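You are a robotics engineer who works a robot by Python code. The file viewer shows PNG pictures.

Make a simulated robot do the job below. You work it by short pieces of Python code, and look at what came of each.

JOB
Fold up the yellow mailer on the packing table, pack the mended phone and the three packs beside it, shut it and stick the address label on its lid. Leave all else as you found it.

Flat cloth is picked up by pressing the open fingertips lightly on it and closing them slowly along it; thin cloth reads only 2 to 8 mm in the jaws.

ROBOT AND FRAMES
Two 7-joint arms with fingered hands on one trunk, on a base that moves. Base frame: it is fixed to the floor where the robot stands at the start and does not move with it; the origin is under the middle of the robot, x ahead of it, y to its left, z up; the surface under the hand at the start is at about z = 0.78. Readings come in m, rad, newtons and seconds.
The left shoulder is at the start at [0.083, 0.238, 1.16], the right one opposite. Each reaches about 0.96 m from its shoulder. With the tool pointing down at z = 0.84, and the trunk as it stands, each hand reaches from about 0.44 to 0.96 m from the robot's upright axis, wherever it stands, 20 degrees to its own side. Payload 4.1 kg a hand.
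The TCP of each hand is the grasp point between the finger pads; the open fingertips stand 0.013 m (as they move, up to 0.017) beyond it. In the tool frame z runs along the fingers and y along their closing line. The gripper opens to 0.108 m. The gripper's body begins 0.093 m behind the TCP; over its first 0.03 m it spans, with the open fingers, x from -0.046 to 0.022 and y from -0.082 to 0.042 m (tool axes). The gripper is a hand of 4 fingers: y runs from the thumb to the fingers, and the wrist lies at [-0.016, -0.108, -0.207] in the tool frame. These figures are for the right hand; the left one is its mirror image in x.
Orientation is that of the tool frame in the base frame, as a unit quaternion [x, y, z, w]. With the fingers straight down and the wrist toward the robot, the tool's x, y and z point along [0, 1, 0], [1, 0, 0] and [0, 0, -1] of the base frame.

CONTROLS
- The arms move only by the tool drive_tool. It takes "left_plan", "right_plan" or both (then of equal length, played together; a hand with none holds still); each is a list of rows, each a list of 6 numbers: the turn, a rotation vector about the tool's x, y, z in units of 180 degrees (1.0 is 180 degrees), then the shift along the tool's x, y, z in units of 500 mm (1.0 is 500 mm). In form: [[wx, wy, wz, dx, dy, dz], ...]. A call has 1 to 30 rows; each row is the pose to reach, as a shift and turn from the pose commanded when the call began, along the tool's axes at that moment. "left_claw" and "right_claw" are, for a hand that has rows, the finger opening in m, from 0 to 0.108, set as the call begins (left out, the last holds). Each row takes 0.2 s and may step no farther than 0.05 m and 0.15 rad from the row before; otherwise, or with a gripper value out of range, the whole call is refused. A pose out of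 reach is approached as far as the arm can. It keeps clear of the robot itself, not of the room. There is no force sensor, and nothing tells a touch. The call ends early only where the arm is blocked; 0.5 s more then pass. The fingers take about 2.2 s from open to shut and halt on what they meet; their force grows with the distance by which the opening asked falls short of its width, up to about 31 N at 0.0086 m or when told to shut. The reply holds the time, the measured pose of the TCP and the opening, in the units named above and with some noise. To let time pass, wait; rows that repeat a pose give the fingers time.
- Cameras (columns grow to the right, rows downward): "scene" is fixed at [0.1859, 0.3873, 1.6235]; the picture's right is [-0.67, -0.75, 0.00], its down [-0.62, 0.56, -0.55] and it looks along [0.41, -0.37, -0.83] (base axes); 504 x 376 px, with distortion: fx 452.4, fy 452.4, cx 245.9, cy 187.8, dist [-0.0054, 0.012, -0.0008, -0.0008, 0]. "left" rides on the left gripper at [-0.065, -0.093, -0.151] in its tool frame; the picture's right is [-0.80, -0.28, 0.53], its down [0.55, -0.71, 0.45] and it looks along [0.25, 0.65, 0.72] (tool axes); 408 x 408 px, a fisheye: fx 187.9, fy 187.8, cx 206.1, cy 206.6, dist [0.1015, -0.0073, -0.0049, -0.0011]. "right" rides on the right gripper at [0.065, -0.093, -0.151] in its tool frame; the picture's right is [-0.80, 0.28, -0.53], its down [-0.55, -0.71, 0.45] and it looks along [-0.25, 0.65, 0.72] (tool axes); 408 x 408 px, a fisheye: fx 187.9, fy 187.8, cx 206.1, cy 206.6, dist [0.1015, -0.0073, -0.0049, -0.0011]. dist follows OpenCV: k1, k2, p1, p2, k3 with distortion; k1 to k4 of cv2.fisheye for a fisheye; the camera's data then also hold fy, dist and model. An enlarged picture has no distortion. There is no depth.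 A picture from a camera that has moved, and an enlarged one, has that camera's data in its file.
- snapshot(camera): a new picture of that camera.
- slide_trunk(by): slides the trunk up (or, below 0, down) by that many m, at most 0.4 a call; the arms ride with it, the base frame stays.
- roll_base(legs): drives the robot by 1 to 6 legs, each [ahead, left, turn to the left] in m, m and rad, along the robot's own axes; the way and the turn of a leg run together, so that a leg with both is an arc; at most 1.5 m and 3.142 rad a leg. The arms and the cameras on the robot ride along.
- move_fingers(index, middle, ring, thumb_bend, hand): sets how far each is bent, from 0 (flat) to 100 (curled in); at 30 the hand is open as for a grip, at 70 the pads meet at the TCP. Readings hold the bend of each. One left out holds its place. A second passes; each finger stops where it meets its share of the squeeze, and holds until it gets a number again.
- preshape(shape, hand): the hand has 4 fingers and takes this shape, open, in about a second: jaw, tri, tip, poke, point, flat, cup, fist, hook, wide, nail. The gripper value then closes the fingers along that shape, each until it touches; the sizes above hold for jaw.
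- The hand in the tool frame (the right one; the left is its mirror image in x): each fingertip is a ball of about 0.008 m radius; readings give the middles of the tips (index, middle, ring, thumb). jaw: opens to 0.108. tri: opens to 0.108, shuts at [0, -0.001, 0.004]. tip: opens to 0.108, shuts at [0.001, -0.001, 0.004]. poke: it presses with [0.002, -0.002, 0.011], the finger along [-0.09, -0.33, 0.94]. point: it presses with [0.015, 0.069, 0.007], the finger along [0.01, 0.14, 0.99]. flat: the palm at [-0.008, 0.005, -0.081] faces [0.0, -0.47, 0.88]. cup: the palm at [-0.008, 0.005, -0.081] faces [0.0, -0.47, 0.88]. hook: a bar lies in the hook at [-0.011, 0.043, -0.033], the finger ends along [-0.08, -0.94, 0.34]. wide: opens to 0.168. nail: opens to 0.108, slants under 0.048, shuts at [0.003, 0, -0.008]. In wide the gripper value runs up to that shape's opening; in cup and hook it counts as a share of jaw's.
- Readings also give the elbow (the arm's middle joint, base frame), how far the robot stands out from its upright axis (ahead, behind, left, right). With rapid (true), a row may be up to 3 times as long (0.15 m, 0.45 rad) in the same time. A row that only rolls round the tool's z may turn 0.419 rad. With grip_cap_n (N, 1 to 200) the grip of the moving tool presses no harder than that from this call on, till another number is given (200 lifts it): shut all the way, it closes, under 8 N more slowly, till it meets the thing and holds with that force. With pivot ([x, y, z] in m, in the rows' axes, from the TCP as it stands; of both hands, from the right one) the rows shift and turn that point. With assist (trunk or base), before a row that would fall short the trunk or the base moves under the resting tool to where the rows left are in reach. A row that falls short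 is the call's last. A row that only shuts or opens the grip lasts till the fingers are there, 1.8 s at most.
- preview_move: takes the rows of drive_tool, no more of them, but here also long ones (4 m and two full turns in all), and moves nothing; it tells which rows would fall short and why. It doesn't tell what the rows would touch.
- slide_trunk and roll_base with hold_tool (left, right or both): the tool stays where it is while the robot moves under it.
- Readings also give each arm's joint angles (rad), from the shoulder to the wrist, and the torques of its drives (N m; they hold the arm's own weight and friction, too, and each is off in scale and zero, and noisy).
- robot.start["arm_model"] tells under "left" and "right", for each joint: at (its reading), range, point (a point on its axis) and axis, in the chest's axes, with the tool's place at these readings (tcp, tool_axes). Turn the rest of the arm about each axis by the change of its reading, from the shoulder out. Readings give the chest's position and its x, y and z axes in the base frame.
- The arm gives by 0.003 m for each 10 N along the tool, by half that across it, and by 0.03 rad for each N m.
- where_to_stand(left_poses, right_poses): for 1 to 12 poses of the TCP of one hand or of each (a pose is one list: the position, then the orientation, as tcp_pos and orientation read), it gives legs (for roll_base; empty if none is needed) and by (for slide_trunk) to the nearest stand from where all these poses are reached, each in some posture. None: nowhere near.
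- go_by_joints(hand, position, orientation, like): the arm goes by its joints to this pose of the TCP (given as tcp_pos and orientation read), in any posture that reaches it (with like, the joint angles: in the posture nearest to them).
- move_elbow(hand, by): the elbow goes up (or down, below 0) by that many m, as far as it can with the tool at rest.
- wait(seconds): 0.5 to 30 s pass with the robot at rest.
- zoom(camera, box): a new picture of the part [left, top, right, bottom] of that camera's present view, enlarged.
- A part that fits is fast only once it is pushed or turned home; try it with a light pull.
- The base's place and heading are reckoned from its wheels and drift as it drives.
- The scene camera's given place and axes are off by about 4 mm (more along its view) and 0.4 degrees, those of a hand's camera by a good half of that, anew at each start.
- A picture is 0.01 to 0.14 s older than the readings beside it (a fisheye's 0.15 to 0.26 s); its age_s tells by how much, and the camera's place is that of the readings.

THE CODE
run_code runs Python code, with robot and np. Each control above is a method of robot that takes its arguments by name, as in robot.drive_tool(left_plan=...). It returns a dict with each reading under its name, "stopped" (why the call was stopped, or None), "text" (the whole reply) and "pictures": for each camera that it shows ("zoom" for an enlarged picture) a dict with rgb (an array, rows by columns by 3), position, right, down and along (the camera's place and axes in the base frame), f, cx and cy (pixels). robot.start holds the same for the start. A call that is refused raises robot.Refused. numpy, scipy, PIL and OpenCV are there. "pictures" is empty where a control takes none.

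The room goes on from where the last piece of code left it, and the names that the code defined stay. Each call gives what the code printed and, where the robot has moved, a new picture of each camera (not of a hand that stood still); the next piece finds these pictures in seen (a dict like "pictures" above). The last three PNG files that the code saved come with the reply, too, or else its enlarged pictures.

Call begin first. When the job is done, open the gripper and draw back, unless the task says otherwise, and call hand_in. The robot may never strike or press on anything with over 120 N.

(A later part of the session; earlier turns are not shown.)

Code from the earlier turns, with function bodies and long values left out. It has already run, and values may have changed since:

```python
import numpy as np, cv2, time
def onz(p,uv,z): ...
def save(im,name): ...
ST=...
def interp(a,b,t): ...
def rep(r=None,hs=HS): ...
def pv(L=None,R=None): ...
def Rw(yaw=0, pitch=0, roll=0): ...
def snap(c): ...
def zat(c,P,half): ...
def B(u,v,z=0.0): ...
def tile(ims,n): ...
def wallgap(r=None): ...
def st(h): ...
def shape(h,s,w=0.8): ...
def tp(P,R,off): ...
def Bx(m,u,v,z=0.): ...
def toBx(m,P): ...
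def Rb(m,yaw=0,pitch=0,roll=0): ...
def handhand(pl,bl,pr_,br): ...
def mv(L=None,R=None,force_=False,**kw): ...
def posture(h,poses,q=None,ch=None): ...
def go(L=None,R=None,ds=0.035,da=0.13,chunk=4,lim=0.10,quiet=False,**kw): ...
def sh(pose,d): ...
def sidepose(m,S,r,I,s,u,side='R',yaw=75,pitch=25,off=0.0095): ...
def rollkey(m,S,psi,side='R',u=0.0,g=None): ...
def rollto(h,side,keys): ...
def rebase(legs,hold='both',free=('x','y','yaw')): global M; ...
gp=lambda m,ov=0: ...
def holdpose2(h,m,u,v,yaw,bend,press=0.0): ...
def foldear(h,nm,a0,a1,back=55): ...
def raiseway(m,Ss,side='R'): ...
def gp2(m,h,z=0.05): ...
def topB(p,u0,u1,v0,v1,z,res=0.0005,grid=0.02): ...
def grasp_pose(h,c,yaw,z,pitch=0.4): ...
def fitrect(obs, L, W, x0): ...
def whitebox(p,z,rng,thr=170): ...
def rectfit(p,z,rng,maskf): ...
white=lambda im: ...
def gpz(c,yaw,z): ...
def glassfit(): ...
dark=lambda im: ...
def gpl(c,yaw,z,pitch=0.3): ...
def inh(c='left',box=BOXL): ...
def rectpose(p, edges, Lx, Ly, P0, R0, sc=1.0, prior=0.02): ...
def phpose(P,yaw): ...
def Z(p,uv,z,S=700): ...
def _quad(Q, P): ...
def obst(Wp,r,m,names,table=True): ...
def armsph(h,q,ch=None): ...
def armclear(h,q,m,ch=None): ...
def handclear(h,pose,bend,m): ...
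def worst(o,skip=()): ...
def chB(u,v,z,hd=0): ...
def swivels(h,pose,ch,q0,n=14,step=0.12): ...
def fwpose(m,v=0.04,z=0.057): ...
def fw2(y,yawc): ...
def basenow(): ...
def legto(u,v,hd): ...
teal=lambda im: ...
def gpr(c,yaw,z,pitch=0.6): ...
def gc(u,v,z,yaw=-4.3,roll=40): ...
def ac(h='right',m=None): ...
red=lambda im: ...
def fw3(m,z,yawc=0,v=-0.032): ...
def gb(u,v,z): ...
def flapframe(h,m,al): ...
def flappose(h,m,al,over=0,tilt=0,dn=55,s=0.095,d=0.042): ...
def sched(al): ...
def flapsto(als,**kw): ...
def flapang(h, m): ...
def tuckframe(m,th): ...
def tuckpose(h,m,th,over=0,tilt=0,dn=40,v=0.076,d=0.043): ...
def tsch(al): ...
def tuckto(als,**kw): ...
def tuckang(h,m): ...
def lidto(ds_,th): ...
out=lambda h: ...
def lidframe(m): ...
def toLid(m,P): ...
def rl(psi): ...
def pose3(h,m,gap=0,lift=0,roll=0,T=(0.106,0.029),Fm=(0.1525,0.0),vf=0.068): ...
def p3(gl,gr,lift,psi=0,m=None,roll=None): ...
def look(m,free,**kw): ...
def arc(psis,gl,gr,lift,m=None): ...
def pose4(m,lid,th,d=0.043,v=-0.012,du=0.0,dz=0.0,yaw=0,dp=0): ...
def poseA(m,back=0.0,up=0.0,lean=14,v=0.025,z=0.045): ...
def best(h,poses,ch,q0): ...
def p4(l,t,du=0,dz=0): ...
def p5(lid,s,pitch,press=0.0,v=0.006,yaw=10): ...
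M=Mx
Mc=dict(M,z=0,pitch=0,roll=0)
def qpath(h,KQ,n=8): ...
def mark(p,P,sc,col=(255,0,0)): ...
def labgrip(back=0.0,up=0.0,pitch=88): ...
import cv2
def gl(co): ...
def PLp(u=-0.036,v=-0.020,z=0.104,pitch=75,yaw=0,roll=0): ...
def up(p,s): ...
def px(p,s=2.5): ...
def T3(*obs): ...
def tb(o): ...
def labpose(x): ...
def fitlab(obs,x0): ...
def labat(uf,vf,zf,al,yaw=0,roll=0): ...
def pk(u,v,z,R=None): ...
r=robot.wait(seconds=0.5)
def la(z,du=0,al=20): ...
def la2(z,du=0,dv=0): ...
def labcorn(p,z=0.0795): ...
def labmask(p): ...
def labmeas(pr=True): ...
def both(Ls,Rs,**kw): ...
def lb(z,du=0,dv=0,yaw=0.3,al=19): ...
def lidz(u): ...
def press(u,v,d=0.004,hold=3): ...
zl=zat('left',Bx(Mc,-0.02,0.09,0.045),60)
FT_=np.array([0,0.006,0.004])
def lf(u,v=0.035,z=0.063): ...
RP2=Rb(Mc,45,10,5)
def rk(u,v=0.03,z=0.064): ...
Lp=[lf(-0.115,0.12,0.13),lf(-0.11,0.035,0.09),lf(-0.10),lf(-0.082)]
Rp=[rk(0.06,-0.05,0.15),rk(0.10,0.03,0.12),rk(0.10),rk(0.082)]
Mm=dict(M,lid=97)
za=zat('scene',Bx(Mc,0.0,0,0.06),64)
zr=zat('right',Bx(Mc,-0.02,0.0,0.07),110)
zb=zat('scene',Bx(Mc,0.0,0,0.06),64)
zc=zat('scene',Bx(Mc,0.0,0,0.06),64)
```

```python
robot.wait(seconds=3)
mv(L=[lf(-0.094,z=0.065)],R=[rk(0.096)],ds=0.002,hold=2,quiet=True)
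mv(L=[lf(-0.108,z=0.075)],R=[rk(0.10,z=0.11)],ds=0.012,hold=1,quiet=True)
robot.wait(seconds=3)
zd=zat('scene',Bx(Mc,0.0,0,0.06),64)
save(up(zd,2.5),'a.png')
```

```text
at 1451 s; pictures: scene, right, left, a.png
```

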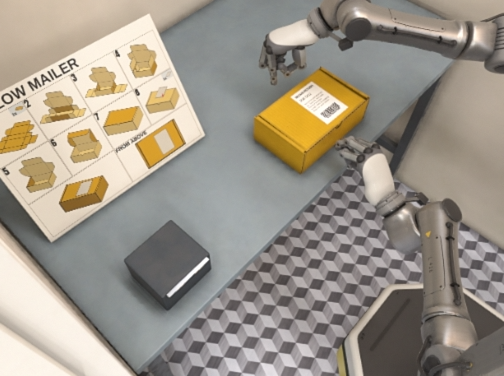

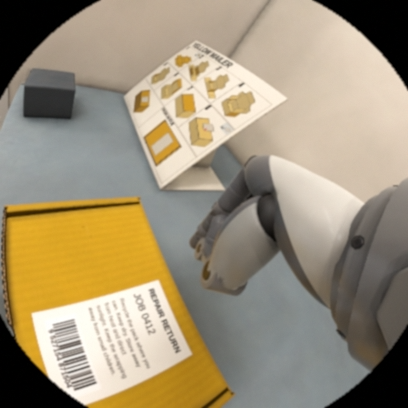

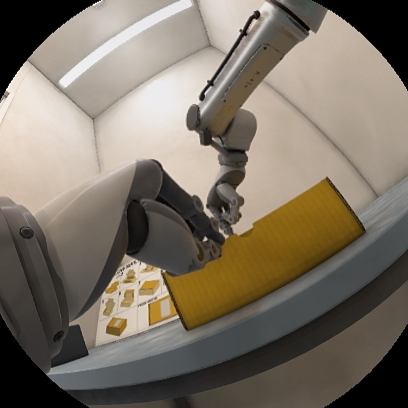

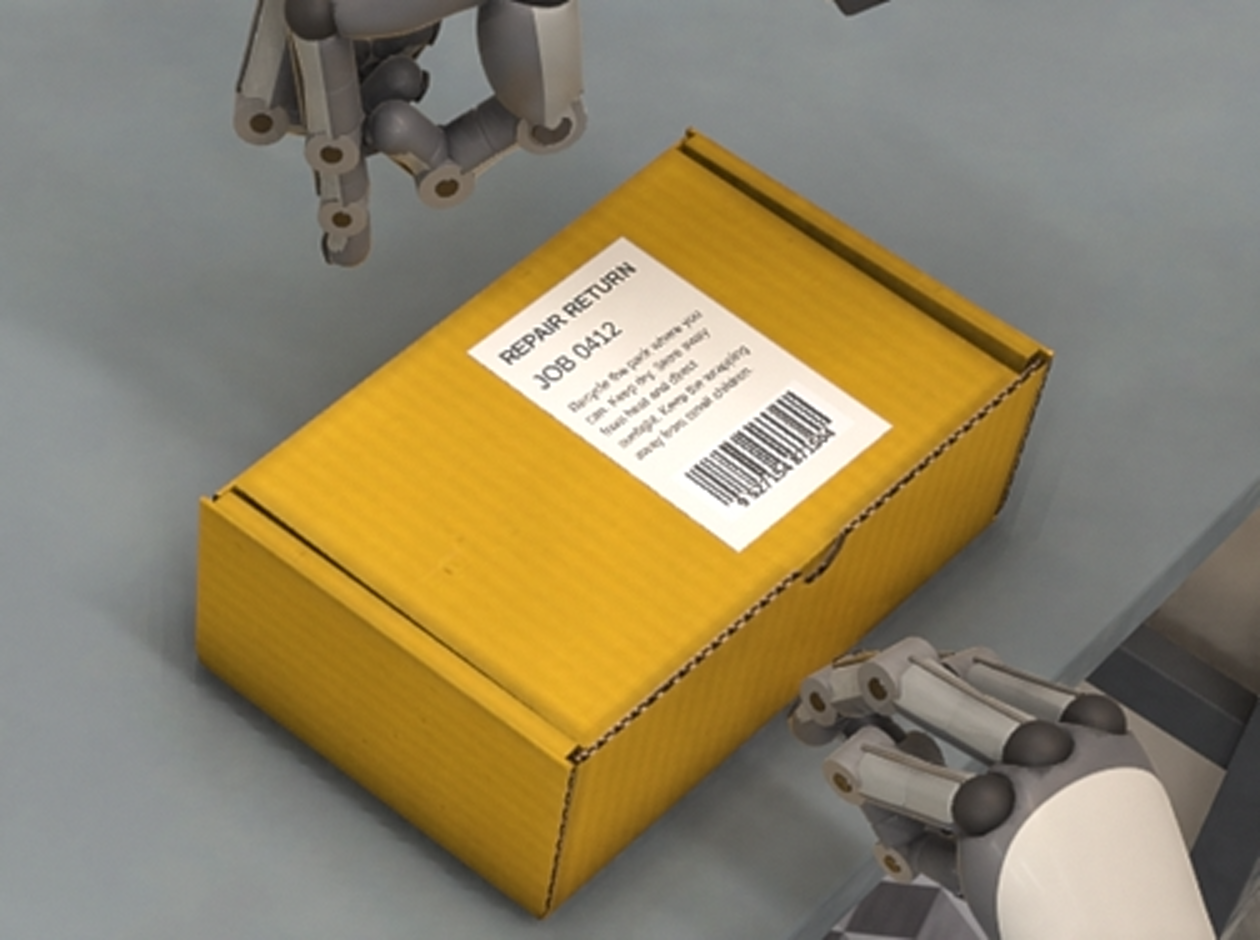

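```python
go(L=[lf(-0.125,0.06,0.13),tp(B(-0.11,0.27,0.24),Rw(0,72),[0,0,0.0035])],ds=0.025,quiet=True)
go(R=[rk(0.09,0.0,0.17),tp(B(0.0,-0.15,0.24),Rw(40,10,15),[0,0,0])],ds=0.025,quiet=True)
print(wallgap())
shape('right','jaw'); shape('left','jaw')
mv(lc=0.10,rc=0.10,hold=3,quiet=True,grip_cap_n=200)
robot.wait(seconds=20)
r=robot.wait(seconds=0.5); ST.last=r
st('left'); st('right'); print(wallgap())
ze=zat('scene',Bx(Mc,0.0,0,0.06),64)
zr=zat('right',Bx(Mc,0.0,0.0,0.06),50)
zl=zat('left',Bx(Mc,0.0,0.0,0.05),55)
save(up(ze,2.5),'a.png'); save(tile([up(zr,1.7),up(zl,1.7)],2),'b.png')
d=np.abs(cv2.cvtColor(ze['rgb'],cv2.COLOR_RGB2GRAY).astype(int)-cv2.cvtColor(zd['rgb'],cv2.COLOR_RGB2GRAY).astype(int))
save(np.dstack([np.clip(d*3,0,255).astype(np.uint8)]*3),'c.png')
```

```text
Traceback (most recent call last):
  File "code276", line 1, in <module>
    go(L=[lf(-0.125,0.06,0.13),tp(B(-0.11,0.27,0.24),Rw(0,72),[0,0,0.0035])],ds=0.025,quiet=True)
    ~~^^^^^^^^^^^^^^^^^^^^^^^^^^^^^^^^^^^^^^^^^^^^^^^^^^^^^^^^^^^^^^^^^^^^^^^^^^^^^^^^^^^^^^^^^^^
Halt: posture left {'err': 0.0, 'mg': 0.17, 'j': 4, 'q4max': 2.35, 'q4min': 2.24, 'wr': 0.32, 'gap': 0.17, 'qend': [-0.41, 0.13, -0.18, 2.35, 1.9, 0.12, -1.86]}
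at 1454 s; pictures: scene, left
```

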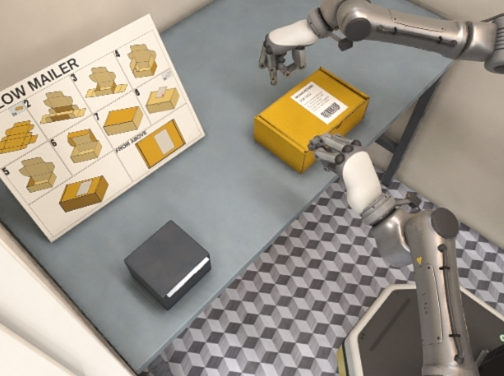

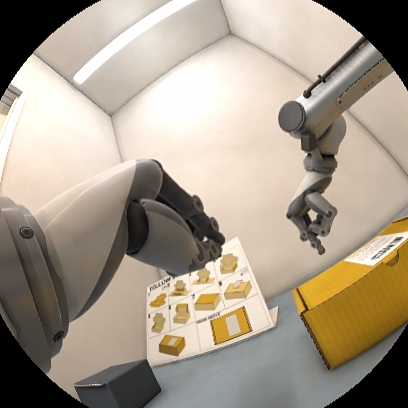

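```python
st('left'); rep()
for u,v,z,p in [(-0.08,0.29,0.19,85),(-0.07,0.28,0.2,85),(-0.09,0.30,0.18,88)]:
    P=tp(B(u,v,z),Rw(0,p),[0,0,0.0035])
    print((u,v,z,p),posture('left',[interp(ST.cmd['left'],P,t) for t in np.linspace(0.2,1,5)]))
```

```text
left tcpB [-118.7  191.2  187.9] err [ 1.  -0.9 -1.8] ang 0.6 tips [[-114.4, 182.4, 191.3], [-114.7, 201.7, 187.3], [-184.9, 224.0, 205.7], [-118.0, 189.4, 184.5]] bend [70.0, 72.0, 100.0, 71.0] op 0.0002
left p [ 0.488  -0.0735  0.9679] err_mm [ 1.1 -0.8 -1.8] ang 0.6 open 0.0002 q [-0.16  0.49 -0.77  2.21  1.5   0.76 -1.46] elb [-0.01  0.16  0.97]
right p [ 0.7201 -0.191   0.8941] err_mm [-0.6  0.5  1. ] ang 0.3 open 0.0 q [ 0.66  0.28 -0.61  1.44  0.7  -0.96  0.  ] elb [ 0.36 -0.51  1.04]
(-0.08, 0.29, 0.19, 85) {'err': 0.0, 'mg': 0.36, 'j': 4, 'q4max': 2.16, 'q4min': 1.95, 'wr': 0.33, 'gap': 0.15, 'qend': [-0.18, 0.45, -0.6, 1.95, 1.0, 0.83, -0.91]}
(-0.07, 0.28, 0.2, 85) {'err': 0.0, 'mg': 0.35, 'j': 4, 'q4max': 2.16, 'q4min': 1.97, 'wr': 0.33, 'gap': 0.16, 'qend': [-0.16, 0.42, -0.59, 1.97, 1.02, 0.79, -0.95]}
(-0.09, 0.3, 0.18, 88) {'err': 0.0, 'mg': 0.37, 'j': 4, 'q4max': 2.15, 'q4min': 1.88, 'wr': 0.33, 'gap': 0.15, 'qend': [-0.17, 0.47, -0.63, 1.88, 0.91, 0.94, -0.82]}
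at 1454 s; pictures: none, as the robot has not moved
```

```python
go(L=[tp(B(-0.08,0.29,0.19),Rw(0,85),[0,0,0.0035])],ds=0.025,quiet=True)
go(R=[rk(0.09,0.0,0.17),tp(B(0.03,-0.13,0.21),Rw(40,10,15),[0,0,0])],ds=0.025,quiet=True)
print(wallgap())
shape('right','jaw'); shape('left','jaw')
mv(lc=0.10,rc=0.10,hold=3,quiet=True)
robot.wait(seconds=20)
r=robot.wait(seconds=0.5); ST.last=r
st('left'); st('right'); print(wallgap())
ze=zat('scene',Bx(Mc,0.0,0,0.06),64)
zr=zat('right',Bx(Mc,0.0,0.0,0.06),55)
zl=zat('left',Bx(Mc,0.0,0.0,0.05),55)
save(up(ze,2.5),'a.png'); save(tile([up(zr,1.7),up(zl,1.7)],2),'b.png')
d=np.abs(cv2.cvtColor(ze['rgb'],cv2.COLOR_RGB2GRAY).astype(int)-cv2.cvtColor(zd['rgb'],cv2.COLOR_RGB2GRAY).astype(int))
save(np.dstack([np.clip(d*3,0,255).astype(np.uint8)]*3),'c.png')
```

```text
{'left': 0.106, 'right': 0.139}
left tcpB [-82.9 288.1 188.3] err [ 0.6 -1.9 -2. ] ang 0.2 tips [[-74.0, 280.1, 246.0], [-74.2, 298.6, 245.7], [-77.7, 316.4, 246.6], [-84.2, 294.5, 129.8]] bend [33.0, 33.0, 33.0, 33.0] op 0.1003
right tcpB [  28.1 -128.3  210.1] err [-1.9  1.7  0.1] ang 0.4 tips [[64.4, -86.1, 216.3], [78.0, -96.7, 213.9], [89.6, -109.1, 212.7], [-11.3, -169.6, 196.0]] bend [33.0, 33.0, 33.0, 34.0] op 0.1016
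{'left': 0.106, 'right': 0.139}
at 1485 s; pictures: scene, right, left, a.png, b.png, c.png
```

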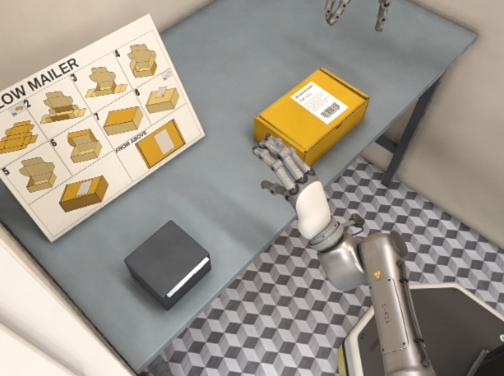

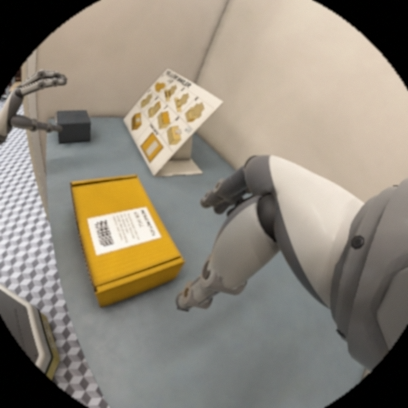

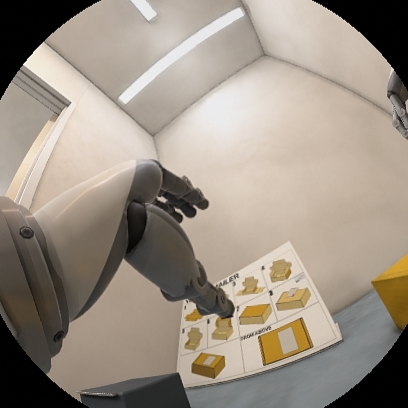

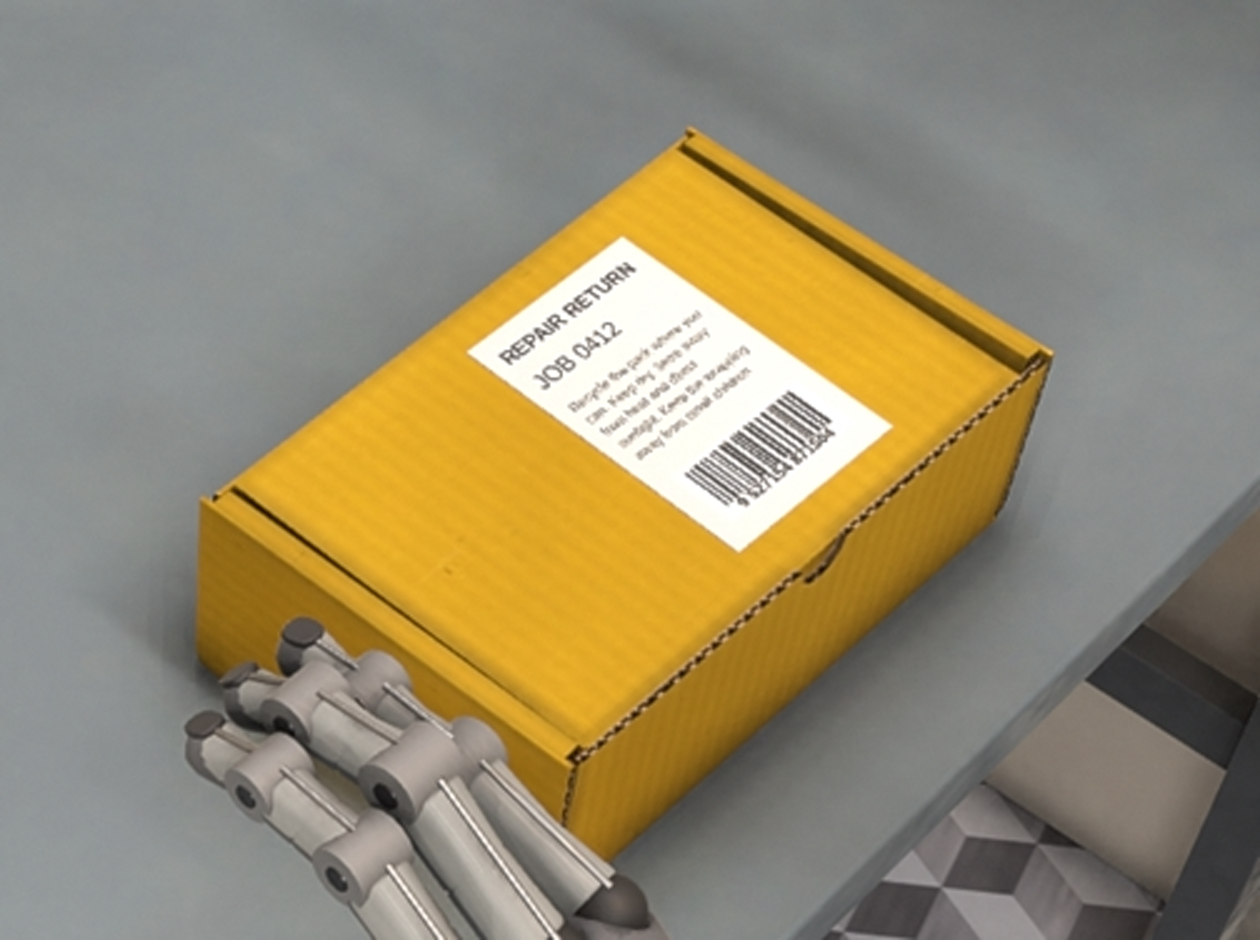

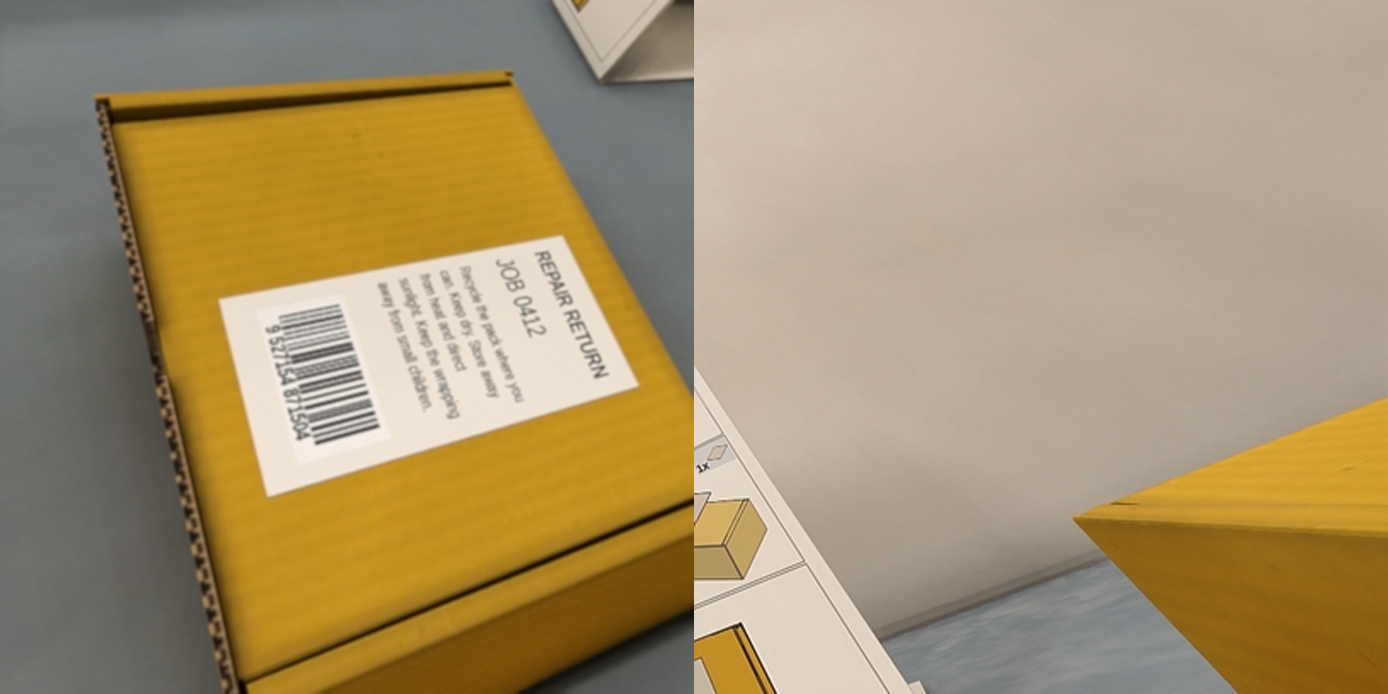

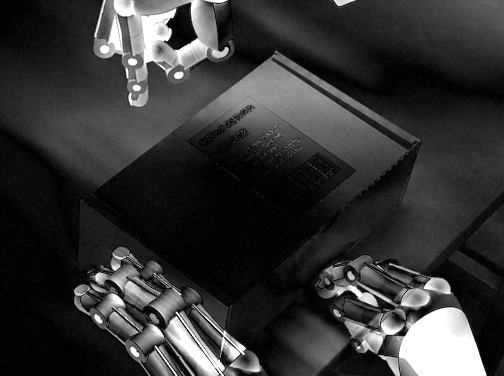

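```python
s0=robot.start['pictures']['scene']['rgb']; s1=snap('scene')['rgb']
bl=((s0.astype(int)+s1.astype(int))//2).astype(np.uint8)
save(tile([up({'rgb':s0},1.45),up({'rgb':s1},1.45),up({'rgb':bl},1.45)],2),'a.png')
src=np.float32([[200,497],[690,128],[1053,353],[570,763]])
Hh=cv2.getPerspectiveTransform(src,np.float32([[-120,75],[120,75],[120,-75],[-120,-75]]))
# corners in the plane of the wall tops, via the camera
def bx(uv,z): return np.ravel(toBx(Mc,onz(ze,px(uv),0.78+z)))[:2]*1000
box=np.array([bx(u,0.079) for u in src]); lb_=np.array([bx((467,351),0.0785),bx((622,237),0.0785),bx((892,426),0.0755),bx((738,551),0.0755)])
print(box.round(1),box.mean(0).round(1)); print(lb_.round(1),'label centre - box centre',(lb_.mean(0)-box.mean(0)).round(1))
```

```text
[[  76.5  117.5]
 [  74.7 -118.6]
 [ -73.9 -118.3]
 [ -71.5  116.9]] [ 1.4 -0.6]
[[ 59.6  12.2]
 [ 57.7 -62.6]
 [-55.2 -59.8]
 [-53.4  15.4]] label centre - box centre [  0.7 -23.1]
at 1485 s; pictures: a.png
```

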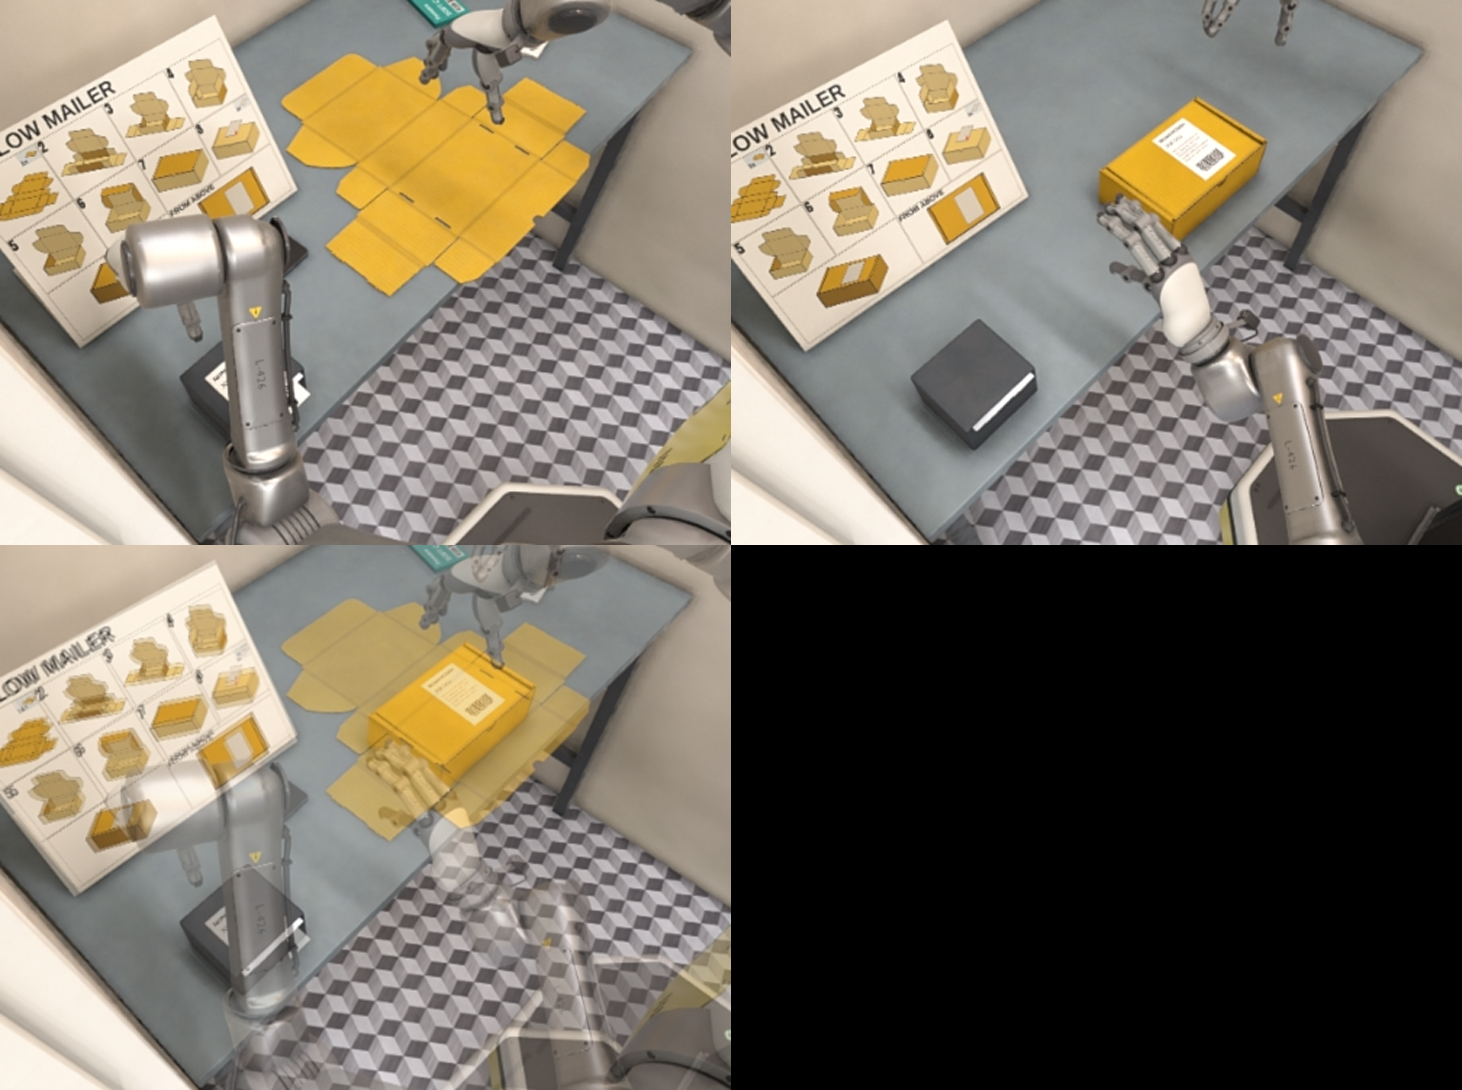

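Request:
hand_in()

```text
Handed in.
```

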